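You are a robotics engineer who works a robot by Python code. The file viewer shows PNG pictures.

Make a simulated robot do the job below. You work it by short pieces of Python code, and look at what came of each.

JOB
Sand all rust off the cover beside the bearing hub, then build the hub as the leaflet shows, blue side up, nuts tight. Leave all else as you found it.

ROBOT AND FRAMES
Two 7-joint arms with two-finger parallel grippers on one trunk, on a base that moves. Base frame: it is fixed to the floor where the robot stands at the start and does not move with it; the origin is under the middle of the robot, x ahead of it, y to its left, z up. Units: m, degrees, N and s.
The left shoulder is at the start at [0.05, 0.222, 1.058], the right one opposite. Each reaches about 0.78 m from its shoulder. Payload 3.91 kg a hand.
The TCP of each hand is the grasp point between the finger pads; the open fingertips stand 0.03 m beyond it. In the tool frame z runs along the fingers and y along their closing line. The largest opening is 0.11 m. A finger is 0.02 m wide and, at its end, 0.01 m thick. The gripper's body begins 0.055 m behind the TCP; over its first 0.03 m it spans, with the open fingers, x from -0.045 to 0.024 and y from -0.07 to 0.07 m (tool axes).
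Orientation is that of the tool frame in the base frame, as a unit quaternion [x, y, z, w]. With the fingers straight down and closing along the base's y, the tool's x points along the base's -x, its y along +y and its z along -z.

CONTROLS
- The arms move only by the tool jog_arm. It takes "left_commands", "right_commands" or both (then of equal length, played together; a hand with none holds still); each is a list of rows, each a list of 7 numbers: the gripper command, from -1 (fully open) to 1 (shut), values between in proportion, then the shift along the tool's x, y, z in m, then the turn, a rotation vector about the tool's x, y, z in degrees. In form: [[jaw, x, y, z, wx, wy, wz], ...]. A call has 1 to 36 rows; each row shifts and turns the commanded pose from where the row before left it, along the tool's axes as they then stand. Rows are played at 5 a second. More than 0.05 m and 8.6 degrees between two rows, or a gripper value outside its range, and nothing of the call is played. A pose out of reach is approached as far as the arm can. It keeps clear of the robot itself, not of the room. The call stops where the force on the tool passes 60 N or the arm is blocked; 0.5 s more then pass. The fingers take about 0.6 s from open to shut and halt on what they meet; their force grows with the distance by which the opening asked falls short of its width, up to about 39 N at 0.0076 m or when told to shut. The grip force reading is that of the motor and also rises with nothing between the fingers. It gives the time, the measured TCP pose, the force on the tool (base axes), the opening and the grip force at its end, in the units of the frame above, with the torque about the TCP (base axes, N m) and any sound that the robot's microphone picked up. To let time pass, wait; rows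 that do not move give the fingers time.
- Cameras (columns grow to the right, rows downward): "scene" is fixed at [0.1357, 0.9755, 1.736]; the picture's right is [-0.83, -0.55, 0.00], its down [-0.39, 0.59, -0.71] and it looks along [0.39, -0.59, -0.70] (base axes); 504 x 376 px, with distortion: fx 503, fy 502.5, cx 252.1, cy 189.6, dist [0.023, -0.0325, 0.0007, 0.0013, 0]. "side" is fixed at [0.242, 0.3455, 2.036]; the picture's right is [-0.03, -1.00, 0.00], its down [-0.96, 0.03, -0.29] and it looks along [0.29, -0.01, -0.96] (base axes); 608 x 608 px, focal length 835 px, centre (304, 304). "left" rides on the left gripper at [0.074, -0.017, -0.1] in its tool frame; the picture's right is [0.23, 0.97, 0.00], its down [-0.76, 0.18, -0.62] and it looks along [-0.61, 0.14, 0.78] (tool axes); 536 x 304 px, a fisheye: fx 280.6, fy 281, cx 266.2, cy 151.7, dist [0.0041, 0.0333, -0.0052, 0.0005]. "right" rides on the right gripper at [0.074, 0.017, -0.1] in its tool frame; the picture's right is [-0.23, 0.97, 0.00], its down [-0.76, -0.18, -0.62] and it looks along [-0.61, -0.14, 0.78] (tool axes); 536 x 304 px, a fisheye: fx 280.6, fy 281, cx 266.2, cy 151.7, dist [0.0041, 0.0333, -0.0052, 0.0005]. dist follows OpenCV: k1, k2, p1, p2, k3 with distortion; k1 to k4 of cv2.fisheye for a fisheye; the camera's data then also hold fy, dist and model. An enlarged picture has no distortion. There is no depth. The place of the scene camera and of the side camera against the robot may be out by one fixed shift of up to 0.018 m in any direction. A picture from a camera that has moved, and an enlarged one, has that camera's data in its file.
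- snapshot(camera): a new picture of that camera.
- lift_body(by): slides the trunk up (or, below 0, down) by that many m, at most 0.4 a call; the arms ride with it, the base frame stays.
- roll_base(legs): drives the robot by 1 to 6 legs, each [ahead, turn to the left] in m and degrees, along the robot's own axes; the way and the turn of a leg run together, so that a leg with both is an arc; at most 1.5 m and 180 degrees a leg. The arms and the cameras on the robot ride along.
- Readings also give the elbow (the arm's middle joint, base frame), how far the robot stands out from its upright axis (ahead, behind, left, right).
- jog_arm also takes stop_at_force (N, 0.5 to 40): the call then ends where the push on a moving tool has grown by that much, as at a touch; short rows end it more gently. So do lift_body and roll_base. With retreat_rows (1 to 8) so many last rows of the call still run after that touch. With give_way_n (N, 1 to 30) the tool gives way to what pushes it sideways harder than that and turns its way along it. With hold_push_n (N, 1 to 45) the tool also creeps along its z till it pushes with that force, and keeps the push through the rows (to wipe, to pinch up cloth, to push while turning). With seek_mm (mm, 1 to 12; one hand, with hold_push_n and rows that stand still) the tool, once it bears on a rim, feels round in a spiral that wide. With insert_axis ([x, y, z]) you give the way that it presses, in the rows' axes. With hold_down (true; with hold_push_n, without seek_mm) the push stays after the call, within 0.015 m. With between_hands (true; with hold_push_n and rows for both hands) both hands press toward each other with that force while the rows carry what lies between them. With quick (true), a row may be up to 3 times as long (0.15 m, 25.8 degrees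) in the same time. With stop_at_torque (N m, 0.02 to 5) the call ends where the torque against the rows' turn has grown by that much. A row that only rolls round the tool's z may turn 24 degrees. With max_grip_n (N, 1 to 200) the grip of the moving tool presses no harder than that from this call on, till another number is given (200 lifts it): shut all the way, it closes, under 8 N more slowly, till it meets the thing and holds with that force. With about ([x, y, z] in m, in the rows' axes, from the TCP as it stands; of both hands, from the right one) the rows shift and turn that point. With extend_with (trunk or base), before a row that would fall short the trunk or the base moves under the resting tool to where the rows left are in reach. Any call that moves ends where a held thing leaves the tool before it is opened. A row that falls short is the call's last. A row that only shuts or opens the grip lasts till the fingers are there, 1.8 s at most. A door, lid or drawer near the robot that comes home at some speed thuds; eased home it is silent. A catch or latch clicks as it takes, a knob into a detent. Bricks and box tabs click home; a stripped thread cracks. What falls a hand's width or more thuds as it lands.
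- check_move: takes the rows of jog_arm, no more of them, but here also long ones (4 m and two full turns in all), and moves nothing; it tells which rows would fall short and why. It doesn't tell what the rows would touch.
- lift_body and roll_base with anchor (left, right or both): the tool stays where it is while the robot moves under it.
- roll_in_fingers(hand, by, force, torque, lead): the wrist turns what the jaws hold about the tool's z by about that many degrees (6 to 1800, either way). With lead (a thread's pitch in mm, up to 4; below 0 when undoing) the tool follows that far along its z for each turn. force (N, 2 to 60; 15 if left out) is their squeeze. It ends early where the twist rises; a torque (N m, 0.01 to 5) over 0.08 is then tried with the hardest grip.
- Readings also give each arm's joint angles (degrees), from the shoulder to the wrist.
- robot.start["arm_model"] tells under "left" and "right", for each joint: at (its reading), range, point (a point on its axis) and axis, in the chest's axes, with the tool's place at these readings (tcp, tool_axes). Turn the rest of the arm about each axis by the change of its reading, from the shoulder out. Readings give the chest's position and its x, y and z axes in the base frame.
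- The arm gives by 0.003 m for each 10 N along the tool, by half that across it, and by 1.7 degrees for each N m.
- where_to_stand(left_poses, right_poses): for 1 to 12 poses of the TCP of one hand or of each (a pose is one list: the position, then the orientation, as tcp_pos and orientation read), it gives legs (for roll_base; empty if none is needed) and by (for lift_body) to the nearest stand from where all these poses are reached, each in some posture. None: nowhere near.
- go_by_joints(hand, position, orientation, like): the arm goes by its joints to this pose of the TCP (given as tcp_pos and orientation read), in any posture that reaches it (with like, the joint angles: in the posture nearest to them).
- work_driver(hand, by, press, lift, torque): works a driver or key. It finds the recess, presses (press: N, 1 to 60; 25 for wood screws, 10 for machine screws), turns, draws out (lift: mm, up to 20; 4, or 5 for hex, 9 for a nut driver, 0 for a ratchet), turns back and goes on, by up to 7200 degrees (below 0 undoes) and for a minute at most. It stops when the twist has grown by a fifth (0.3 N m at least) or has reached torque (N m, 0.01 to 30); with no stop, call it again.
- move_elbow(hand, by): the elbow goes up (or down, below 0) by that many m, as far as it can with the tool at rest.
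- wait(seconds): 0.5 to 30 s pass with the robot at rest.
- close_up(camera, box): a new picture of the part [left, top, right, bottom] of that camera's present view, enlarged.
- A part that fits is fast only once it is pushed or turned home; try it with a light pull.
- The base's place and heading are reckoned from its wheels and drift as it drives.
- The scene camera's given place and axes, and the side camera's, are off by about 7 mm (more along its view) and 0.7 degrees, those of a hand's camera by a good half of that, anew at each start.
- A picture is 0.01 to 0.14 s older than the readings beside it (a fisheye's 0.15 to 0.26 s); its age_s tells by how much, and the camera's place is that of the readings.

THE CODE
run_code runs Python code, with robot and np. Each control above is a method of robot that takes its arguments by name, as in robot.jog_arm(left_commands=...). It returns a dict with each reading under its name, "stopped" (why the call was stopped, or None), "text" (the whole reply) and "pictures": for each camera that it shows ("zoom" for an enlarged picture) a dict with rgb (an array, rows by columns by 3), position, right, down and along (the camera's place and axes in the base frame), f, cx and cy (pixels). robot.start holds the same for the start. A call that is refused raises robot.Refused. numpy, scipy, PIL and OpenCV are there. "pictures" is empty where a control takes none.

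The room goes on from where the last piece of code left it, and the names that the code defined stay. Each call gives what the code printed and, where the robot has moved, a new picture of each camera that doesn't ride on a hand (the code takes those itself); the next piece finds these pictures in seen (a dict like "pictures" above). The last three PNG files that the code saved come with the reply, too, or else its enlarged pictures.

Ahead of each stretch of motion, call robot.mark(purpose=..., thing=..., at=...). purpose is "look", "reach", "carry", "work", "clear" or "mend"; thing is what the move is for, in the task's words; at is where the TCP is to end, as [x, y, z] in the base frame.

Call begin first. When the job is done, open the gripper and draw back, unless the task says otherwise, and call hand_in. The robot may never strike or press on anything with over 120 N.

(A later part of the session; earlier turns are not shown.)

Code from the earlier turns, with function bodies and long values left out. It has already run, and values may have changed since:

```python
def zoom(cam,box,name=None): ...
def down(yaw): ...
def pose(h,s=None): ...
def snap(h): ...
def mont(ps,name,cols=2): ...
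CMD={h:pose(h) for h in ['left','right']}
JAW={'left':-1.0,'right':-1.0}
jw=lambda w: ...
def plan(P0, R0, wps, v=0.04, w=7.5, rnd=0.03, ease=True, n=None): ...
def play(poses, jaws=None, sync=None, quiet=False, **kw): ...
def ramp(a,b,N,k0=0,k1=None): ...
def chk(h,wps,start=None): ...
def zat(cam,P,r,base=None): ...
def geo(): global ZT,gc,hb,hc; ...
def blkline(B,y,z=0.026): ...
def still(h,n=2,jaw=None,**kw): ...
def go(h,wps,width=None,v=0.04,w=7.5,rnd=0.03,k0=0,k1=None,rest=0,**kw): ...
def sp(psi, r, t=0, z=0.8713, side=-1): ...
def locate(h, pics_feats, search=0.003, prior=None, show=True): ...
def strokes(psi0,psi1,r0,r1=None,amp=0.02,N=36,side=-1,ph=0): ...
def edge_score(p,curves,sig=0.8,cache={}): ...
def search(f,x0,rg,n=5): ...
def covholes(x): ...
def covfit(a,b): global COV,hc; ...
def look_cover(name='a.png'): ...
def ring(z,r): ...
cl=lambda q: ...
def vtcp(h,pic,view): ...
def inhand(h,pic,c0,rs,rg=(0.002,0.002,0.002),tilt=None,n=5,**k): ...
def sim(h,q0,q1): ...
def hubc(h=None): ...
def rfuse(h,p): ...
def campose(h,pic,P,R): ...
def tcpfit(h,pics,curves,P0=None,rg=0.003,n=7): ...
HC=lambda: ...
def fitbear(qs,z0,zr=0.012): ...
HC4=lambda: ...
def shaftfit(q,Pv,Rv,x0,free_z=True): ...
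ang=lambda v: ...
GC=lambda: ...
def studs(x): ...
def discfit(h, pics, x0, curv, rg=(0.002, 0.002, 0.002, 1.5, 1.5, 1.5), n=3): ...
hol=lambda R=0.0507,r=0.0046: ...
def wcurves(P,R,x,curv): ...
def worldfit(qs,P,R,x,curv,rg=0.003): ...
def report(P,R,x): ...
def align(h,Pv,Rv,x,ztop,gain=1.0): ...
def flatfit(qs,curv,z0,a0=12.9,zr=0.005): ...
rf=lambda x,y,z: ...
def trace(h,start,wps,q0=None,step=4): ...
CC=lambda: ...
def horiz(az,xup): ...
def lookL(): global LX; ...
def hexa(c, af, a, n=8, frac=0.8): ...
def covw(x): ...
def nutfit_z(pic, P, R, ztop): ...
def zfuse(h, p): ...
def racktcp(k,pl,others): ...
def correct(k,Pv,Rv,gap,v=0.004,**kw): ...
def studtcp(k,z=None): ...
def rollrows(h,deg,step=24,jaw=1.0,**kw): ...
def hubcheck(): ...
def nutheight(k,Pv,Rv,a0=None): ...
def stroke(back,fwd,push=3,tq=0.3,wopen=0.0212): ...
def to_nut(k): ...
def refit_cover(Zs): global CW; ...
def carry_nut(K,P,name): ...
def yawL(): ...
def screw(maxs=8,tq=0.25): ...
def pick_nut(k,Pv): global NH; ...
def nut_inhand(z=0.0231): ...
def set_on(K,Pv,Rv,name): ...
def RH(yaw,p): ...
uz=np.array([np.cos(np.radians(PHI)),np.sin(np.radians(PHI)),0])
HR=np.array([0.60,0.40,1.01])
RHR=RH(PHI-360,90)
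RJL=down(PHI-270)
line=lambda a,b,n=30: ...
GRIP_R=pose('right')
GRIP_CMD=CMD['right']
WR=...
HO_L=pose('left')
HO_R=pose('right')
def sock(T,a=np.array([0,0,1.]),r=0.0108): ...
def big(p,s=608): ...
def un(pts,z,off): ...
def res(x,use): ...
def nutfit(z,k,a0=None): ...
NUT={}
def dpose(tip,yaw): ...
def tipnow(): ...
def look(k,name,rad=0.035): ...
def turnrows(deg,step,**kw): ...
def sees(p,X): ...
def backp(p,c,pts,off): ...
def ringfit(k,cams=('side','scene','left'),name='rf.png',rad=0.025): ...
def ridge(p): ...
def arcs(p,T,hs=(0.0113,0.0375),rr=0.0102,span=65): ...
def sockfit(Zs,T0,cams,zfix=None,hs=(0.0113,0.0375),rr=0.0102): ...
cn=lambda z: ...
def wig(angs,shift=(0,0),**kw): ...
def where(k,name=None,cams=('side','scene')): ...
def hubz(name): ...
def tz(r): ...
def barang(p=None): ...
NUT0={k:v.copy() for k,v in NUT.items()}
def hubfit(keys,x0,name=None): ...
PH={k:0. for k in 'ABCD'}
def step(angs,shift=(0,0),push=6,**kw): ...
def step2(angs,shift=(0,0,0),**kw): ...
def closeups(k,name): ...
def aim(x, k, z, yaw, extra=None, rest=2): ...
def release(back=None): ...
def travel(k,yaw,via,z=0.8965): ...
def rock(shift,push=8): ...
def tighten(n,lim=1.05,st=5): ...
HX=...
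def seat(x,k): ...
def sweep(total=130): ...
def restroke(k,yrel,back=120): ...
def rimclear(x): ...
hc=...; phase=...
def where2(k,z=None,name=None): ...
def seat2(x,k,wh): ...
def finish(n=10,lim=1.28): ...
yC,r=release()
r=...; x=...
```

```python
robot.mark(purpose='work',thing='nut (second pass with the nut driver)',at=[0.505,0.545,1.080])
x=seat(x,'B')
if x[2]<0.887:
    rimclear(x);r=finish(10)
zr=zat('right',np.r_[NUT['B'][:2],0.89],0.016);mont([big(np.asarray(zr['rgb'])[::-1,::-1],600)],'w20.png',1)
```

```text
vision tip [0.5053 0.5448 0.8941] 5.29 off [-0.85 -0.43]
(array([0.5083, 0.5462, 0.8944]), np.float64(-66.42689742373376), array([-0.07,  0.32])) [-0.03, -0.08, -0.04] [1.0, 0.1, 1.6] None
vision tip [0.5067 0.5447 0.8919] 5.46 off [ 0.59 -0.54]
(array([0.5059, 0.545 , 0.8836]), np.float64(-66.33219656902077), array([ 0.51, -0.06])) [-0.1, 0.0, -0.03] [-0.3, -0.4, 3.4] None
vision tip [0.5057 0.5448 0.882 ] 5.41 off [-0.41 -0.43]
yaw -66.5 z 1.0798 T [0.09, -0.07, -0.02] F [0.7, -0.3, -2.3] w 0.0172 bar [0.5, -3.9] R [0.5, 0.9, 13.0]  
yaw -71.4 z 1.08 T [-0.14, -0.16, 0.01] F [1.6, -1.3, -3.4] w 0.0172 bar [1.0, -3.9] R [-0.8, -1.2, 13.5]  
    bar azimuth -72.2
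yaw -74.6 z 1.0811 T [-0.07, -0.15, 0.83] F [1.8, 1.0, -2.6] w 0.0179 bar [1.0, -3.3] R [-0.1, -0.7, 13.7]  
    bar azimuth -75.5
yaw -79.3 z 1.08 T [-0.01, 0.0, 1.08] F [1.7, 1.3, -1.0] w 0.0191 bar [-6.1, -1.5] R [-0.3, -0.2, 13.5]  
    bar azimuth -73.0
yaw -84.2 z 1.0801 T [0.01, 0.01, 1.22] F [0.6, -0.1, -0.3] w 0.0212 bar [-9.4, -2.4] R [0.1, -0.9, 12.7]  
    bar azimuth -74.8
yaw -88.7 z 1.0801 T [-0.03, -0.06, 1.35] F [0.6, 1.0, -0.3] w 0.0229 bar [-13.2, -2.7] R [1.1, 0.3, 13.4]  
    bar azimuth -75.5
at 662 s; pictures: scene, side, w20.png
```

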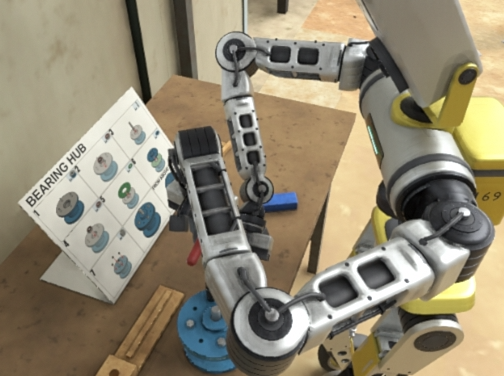

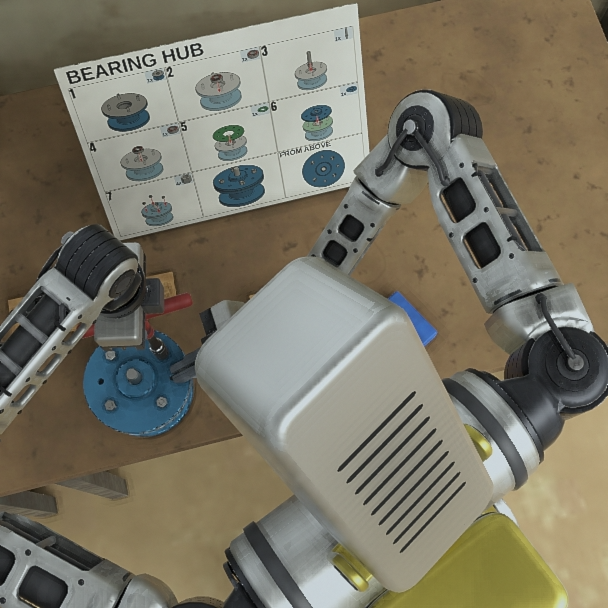

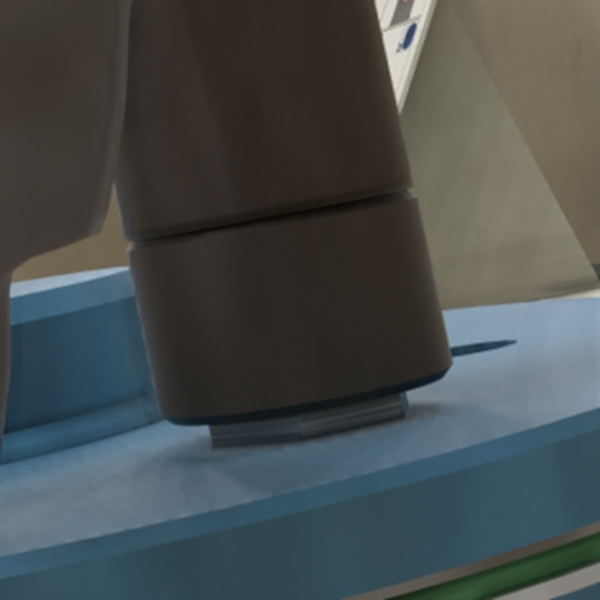

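```python
robot.mark(purpose='clear',thing='nut (draw the nut driver off)',at=[float(v) for v in pose('left')[0]+[0,0,0.013]])
yB2,r=release()
if not r['stopped']:
    Pr0,Rr0=CMD['right']
    wr2=[(Pr0+[0.004,-0.010,0.028],Rr0),(np.array([0.555,0.43,0.98]),RH(114-360,70)),(HR,RHR)]
    chk('right',wr2+WR[::-1][1:]+[(GRIP_CMD[0],GRIP_CMD[1])])
    CMD['left']=pose('left')
    pr_=plan(Pr0,Rr0,wr2,0.03,6,0.02)
    JT2=np.r_[HO_L[0][:2]+0.001*uz[:2],HO_L[0][2]-0.0015]
    pl_=plan(*CMD['left'],[(np.r_[JT2[:2]+0.085*uz[:2],1.097],down(-115)),(JT2+0.035*uz+[0,0,0.002],RJL),(JT2,RJL)],0.025,8,0.02)
    print(len(pr_),len(pl_))
    robot.mark(purpose='carry',thing='nut driver',at=[float(v) for v in JT2])
    dly=max(4,len(pr_)-5)
    jr=list(ramp(JAW['right'],jw(0.06),len(pr_),2,len(pr_)))
    r=play({'right':pr_,'left':[CMD['left']]*dly+pl_+[pl_[-1]]*3},{'right':jr})
    pl=snap('left');pr=snap('right');mont([pl,pr],'hb1.png')
    Pr_,Rr_=pose('right');Pl_,Rl_=pose('left');print('left TCP in right tool',Rr_.T@(Pl_-Pr_),'at first hand-over',HO_R[1].T@(HO_L[0]-HO_R[0]))
```

```text
yaw -72.1 z 1.0801 T [0.07, -0.08, 0.0] F [0.7, 0.5, -2.1] w 0.0174 bar [0.9, -2.6] R [-0.4, -0.7, 13.0]  
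yaw -72.2 z 1.0923 T [0.01, -0.02, 0.03] F [-0.4, 0.4, -1.8] w 0.0173 bar [1.0, -3.9] R [0.7, -0.4, 13.8]  
every row is in reach
10 13
right at [0.5997 0.401  1.009 ] err mm [-0.3  1.  -1. ] deg [-0.19 -0.17  0.02] F [-0.1, 0.2, -0.7] T [-0.01, 0.0, 0.01] w 0.0603 0.1 q [35.6, 56.1, -60.5, 106.9, -21.2, 39.4, 76.0]
left at [0.5846 0.4212 1.0742] err mm [ 0.3 -0.1  0.7] deg [-0.02 -0.36  0.38] F [-0.1, -0.5, -2.5] T [-0.01, 0.0, 0.02] w 0.0173 39.3 q [91.8, 4.9, -81.3, 89.8, 91.5, -98.6, -100.1]
{'left_mean force': [0.03, -0.27, -2.48], 'right_mean force': [-0.24, -0.05, 0.2], "left joints allow a turn about the tool's z of": [70.0, -270.0], "right joints allow a turn about the tool's z of": [150.0, -280.0], 'stops so far': '1, the hardest at 84 N'}
left TCP in right tool [-0.0653  0.0029  0.0248] at first hand-over [-0.0646  0.0002  0.0251]
at 669 s; pictures: scene, side, hb1.png
```

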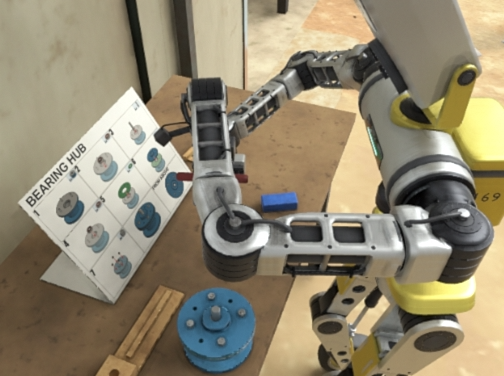

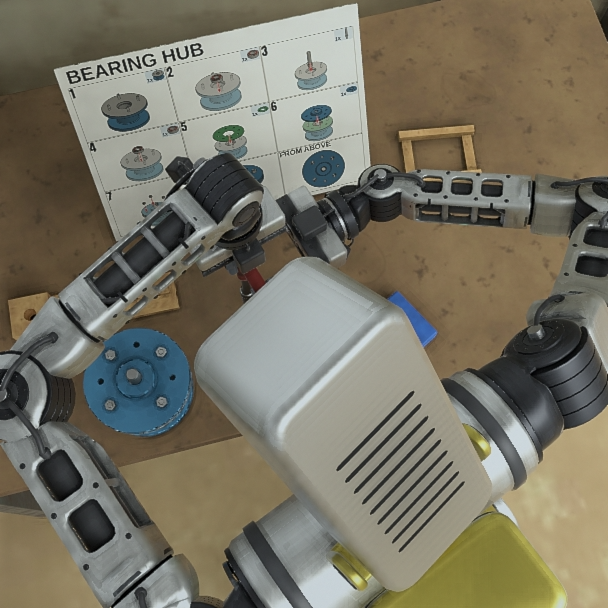

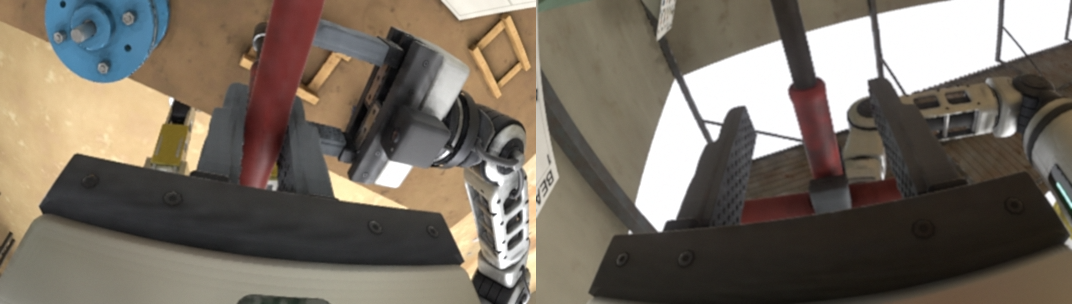

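```python
robot.mark(purpose='reach',thing='nut driver',at=[float(v) for v in HR])
P0,R0=CMD['right'];Pn=P0+R0@np.array([0,0.0018,0])
r=play({'right':[(Pn,R0)]*3},{'right':[jw(0.045),jw(0.032),jw(0.032)]})
r=still('right',1,jaw=1.0);r=still('right',2)
print(r['left_contact_force'],r['left_ft_torque'])
if 0.0155<r['right_gripper_width']<0.0185 and r['right_grasp_force']>35:
    Pl0,Rl0=CMD['left']
    robot.mark(purpose='clear',thing='nut driver',at=[0.50,0.52,1.16])
    r=still('left',3,jaw=jw(0.06))
    r=go('left',[(Pl0+[0,0,0.07],Rl0),(np.array([0.50,0.52,1.16]),down(-160))],width=0.11,v=0.035,rnd=0.02,k0=2)
    print(r['right_contact_force'],r['right_gripper_width'])
pr=snap('right');mont([pr],'hb2.png',1)
```

```text
right at [0.5981 0.3995 1.0082] err mm [-0.3  0.4 -1.8] deg [-0.26 -0.13 -0.27] F [-0.6, 0.2, -0.2] T [0.01, 0.0, 0.0] w 0.0322 0.1 q [35.3, 56.4, -60.5, 107.3, -21.1, 39.2, 75.8]
{'left_mean force': [0.17, -0.22, -2.21], 'right_mean force': [-0.07, -0.29, -0.02], "right joints allow a turn about the tool's z of": [150.0, -280.0], 'stops so far': '1, the hardest at 84 N'}
right at [0.5982 0.3995 1.0082] err mm [-0.2  0.4 -1.8] deg [-0.19 -0.17 -0.34] F [-0.2, -0.5, 0.0] T [0.01, -0.01, -0.03] w 0.0164 39.0 q [35.3, 56.4, -60.5, 107.3, -21.1, 39.2, 75.8]
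{'left_mean force': [0.22, -0.14, -2.42], 'right_mean force': [-0.01, -0.05, -0.05], "right joints allow a turn about the tool's z of": [150.0, -280.0], 'stops so far': '1, the hardest at 84 N'}
right at [0.5982 0.3995 1.0082] err mm [-0.2  0.4 -1.8] deg [-0.19 -0.17 -0.2 ] F [0.6, -0.2, -0.3] T [-0.02, -0.01, 0.01] w 0.0164 39.0 q [35.3, 56.3, -60.5, 107.3, -21.1, 39.2, 75.8]
{'left_mean force': [0.07, -0.01, -2.21], 'right_mean force': [-0.13, -0.13, 0.24], "right joints allow a turn about the tool's z of": [150.0, -280.0], 'stops so far': '1, the hardest at 84 N'}
[0.1, -0.2, -2.5] [0.0, 0.0, -0.02]
left at [0.5859 0.4223 1.0749] err mm [1.6 1.  1.4] deg [-0.22 -0.06  0.49] F [0.3, -0.3, -0.5] T [0.03, 0.01, -0.02] w 0.06 0.2 q [91.9, 4.8, -81.1, 89.4, 91.8, -98.8, -100.2]
{'left_mean force': [-0.19, -0.1, -0.29], 'right_mean force': [0.16, -0.05, -0.24], "left joints allow a turn about the tool's z of": [70.0, -270.0], 'stops so far': '1, the hardest at 84 N'}
left at [0.5    0.5201 1.1618] err mm [0.  0.1 1.8] deg [-0.39 -0.42  0.51] F [0.2, 0.2, 0.3] T [-0.02, -0.05, 0.02] w 0.1101 0.1 q [105.7, 28.7, -80.6, 105.0, 107.9, -101.9, -115.7]
{"left joints allow a turn about the tool's z of": [60.0, -320.0], 'stops so far': '1, the hardest at 84 N'}
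[-0.7, 0.0, 1.1] 0.0164
at 675 s; pictures: scene, side, hb2.png
```

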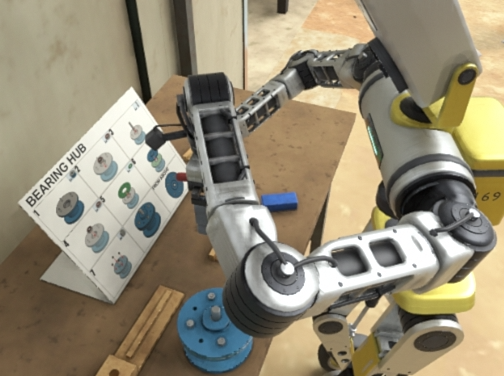

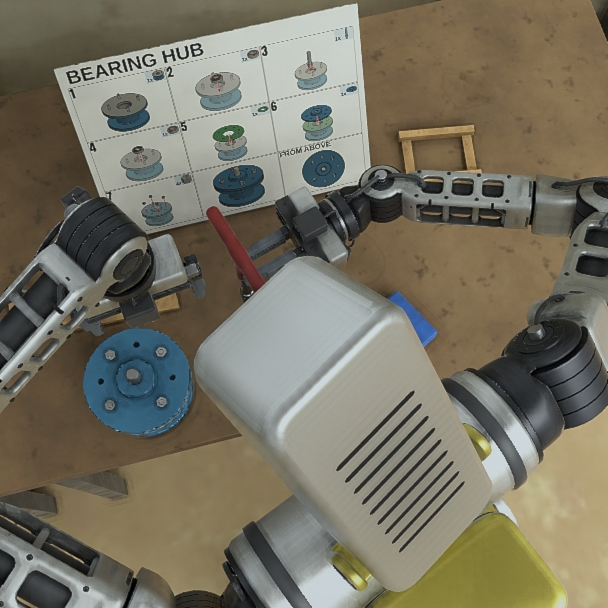

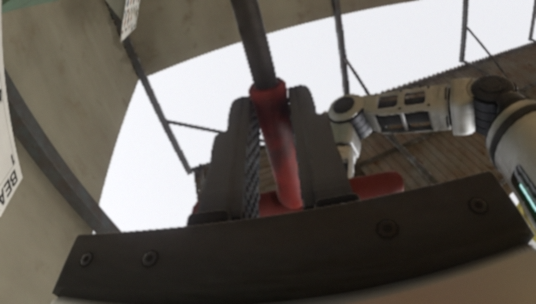

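```python
robot.mark(purpose='carry',thing='nut driver',at=[float(v) for v in GRIP_R[0]])
r=go('right',WR[::-1][1:]+[(np.r_[GRIP_CMD[0][:2],0.846],GRIP_CMD[1])],v=0.04,w=7.8,rnd=0.04,rest=1)
if not r['stopped']:
    e=pose('right')[0]-CMD['right'][0]
    r=go('right',[(np.r_[GRIP_R[0][:2]-e[:2],0.8315-e[2]],GRIP_CMD[1])],v=0.004,stop_at_force=5,rest=1)
print(pose('right')[0],GRIP_R[0])
pr=snap('right');mont([pr],'hb3.png',1)
```

```text
right at [ 0.6858 -0.0837  0.8464] err mm [-1.6  0.1  0.4] deg [-0.17 -0.16 -0.39] F [0.0, 0.4, -2.8] T [0.06, 0.0, -0.02] w 0.0164 39.1 q [58.5, 108.8, -105.4, 109.6, -96.9, 44.0, -47.5]
{"right joints allow a turn about the tool's z of": [220.0, -120.0], 'stops so far': '1, the hardest at 84 N'}
right at [ 0.6868 -0.0853  0.8353] err mm [-1.   0.1  4.2] deg [-0.17 -0.16 -0.39] F [0.1, -0.5, -2.4] T [0.06, 0.0, -0.01] w 0.0164 39.7 q [59.6, 107.4, -107.7, 108.0, -97.1, 42.7, -47.6]
{"right joints allow a turn about the tool's z of": [220.0, -120.0], 'stops so far': '1, the hardest at 84 N', 'stopped in row 6 (right hand)': "the force on the tool changed by as much as was asked; the commanded pose now lies on the row's line, as far along as the tool got"}
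STOPPED stopped in row 6 (right hand): the force on the tool changed by as much as was asked; the commanded pose now lies on the row's line, as far along as the tool got
[ 0.6868 -0.0853  0.8353] [ 0.6862 -0.0853  0.8345]
at 683 s; pictures: scene, side, hb3.png
```

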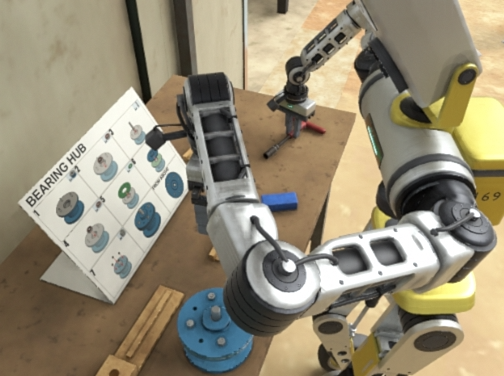

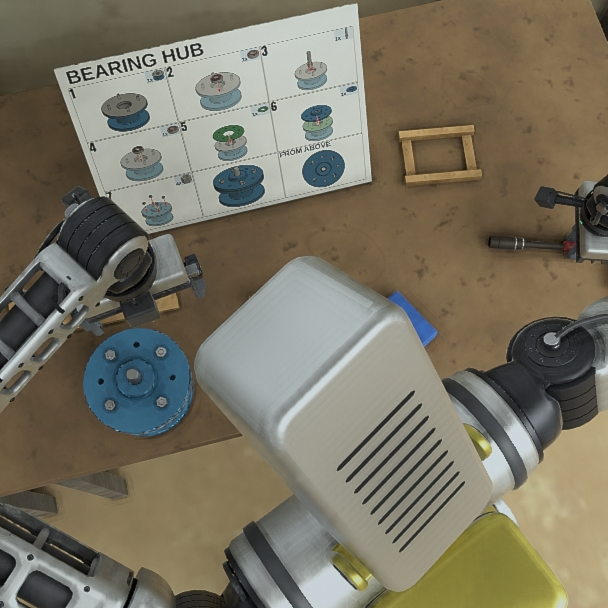

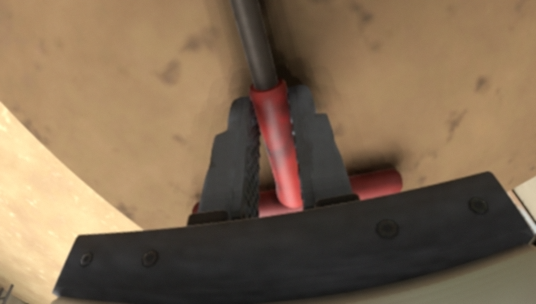

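```python
P0,R0=CMD['right']
robot.mark(purpose='clear',thing='nut driver',at=[float(P0[0]),float(P0[1]),0.97])
r=still('right',3,jaw=jw(0.05))
r=go('right',[(P0+[0,0,0.135],R0)],width=0.11,v=0.035,k0=1,rest=2)
ps=snap('side');pc=snap('scene')
S=robot.start['pictures']
mont([S['side'],ps,big(S['scene']),big(pc)],'fin1.png',2)
zh=zat('side',np.r_[hc,0.88],0.095,ps);zc=zat('scene',np.r_[hc,0.86],0.11,pc);zl=zat('left',np.r_[hc,0.87],0.11);zf=zoom('side',[190,120,380,230])
mont([zh,zc,zl,zf],'fin2.png',2)
```

```text
right at [ 0.6868 -0.0853  0.8352] err mm [ 0.   0.  -0.1] deg [0. 0. 0.] F [-0.2, 0.0, -0.1] T [0.0, 0.03, -0.01] w 0.0498 0.1 q [59.5, 107.4, -107.7, 108.0, -97.1, 42.7, -47.6]
{'left_mean force': [0.14, -0.06, -0.25], 'right_mean force': [-0.14, 0.15, -0.51], "right joints allow a turn about the tool's z of": [220.0, -120.0], 'stops so far': '1, the hardest at 84 N'}
right at [ 0.6863 -0.0856  0.9719] err mm [-0.5 -0.3  1.6] deg [-0.4  0.1 -0. ] F [-0.2, 0.4, -0.2] T [0.0, 0.0, 0.0] w 0.1101 0.0 q [61.8, 123.7, -85.7, 118.9, -85.9, 65.9, -54.9]
{'left_mean force': [0.06, 0.15, -0.18], 'right_mean force': [0.14, 0.21, 0.64], "right joints allow a turn about the tool's z of": [230.0, -110.0], 'stops so far': '1, the hardest at 84 N'}
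at 686 s; pictures: scene, side, fin1.png, fin2.png
```

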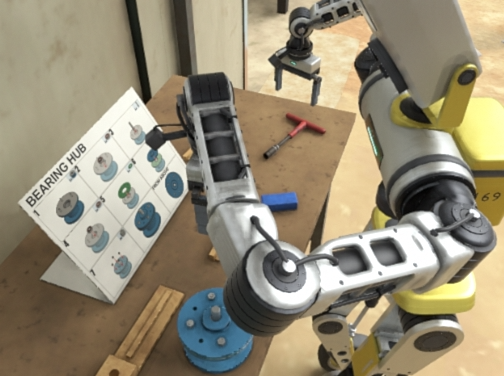

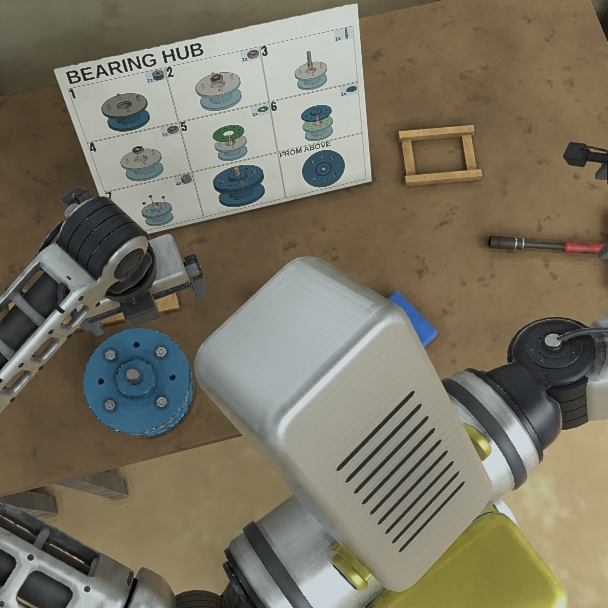

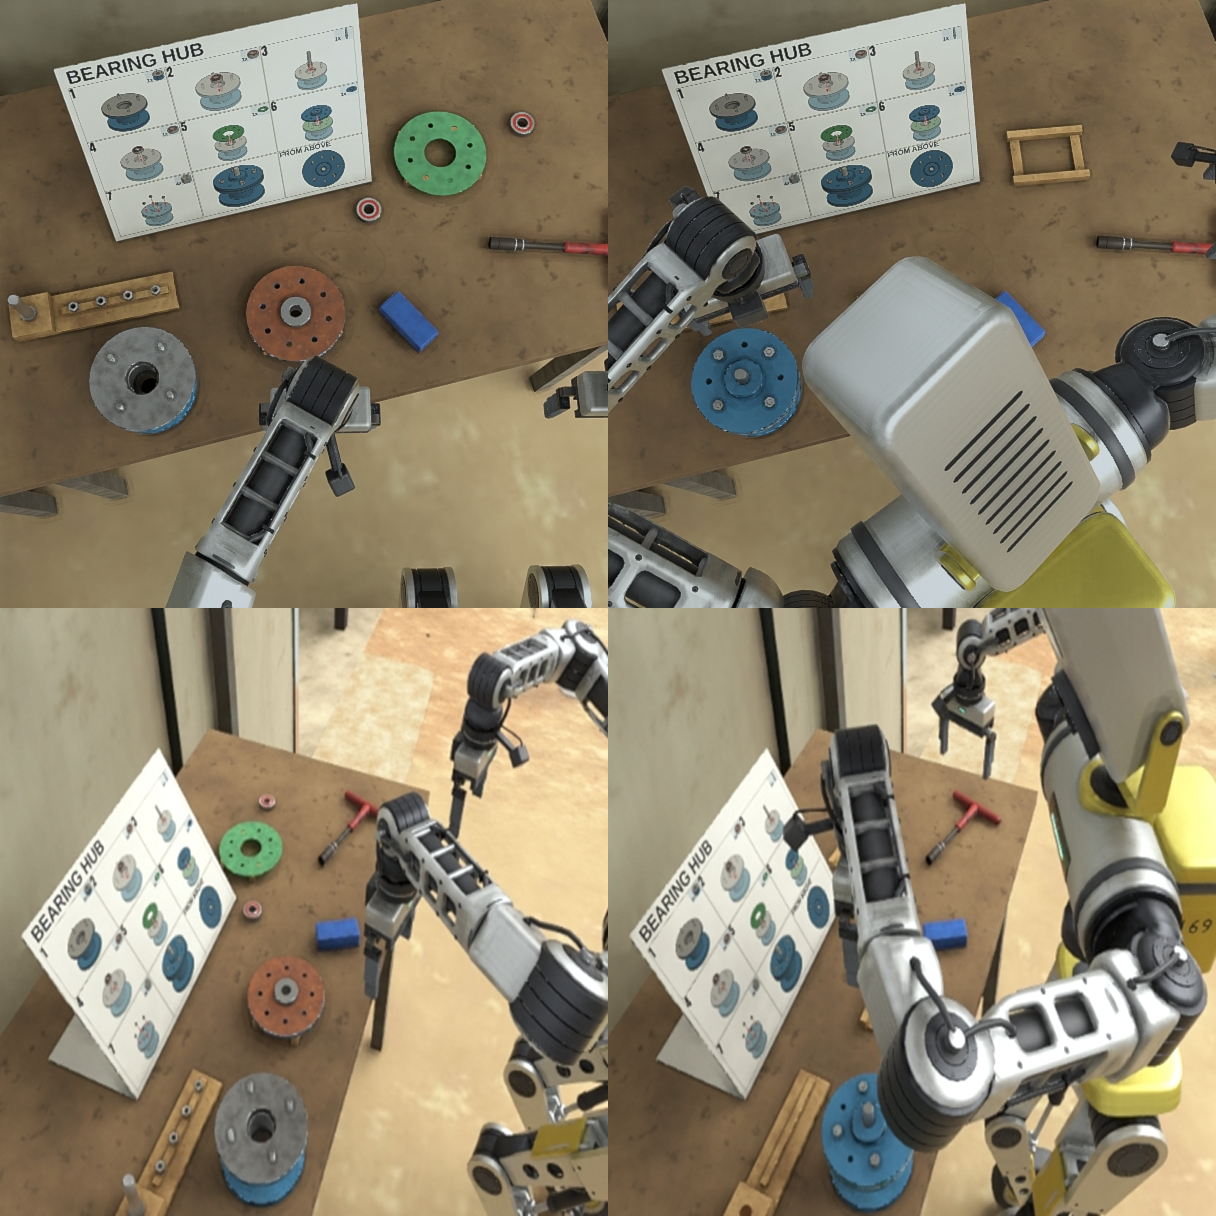

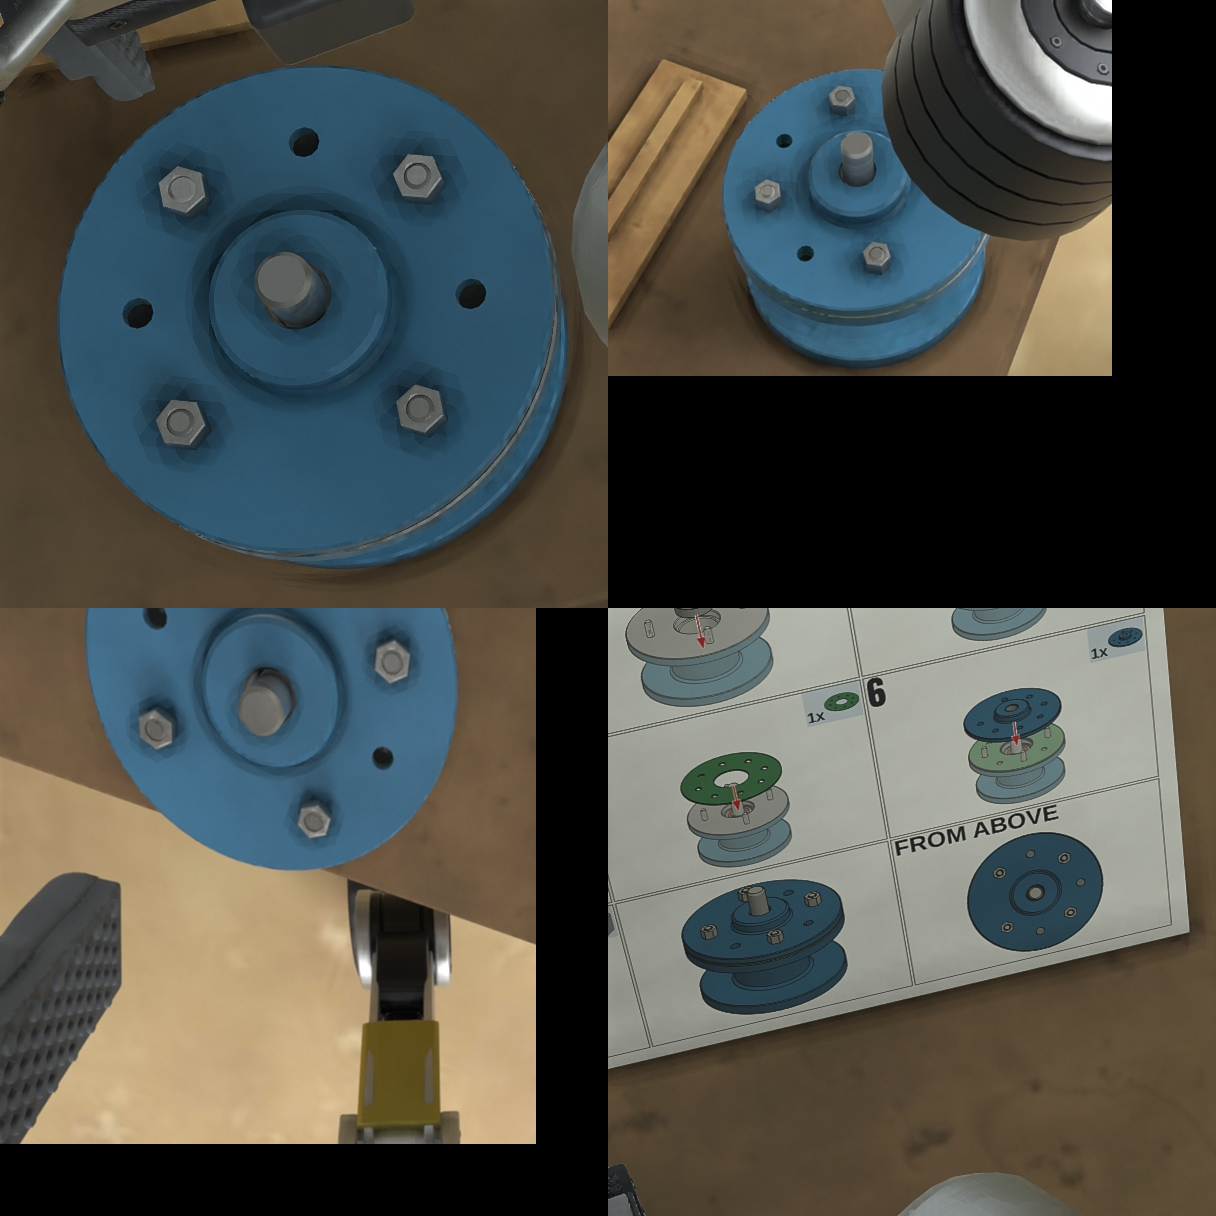

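Request:
hand_in()

```text
Handed in.
```

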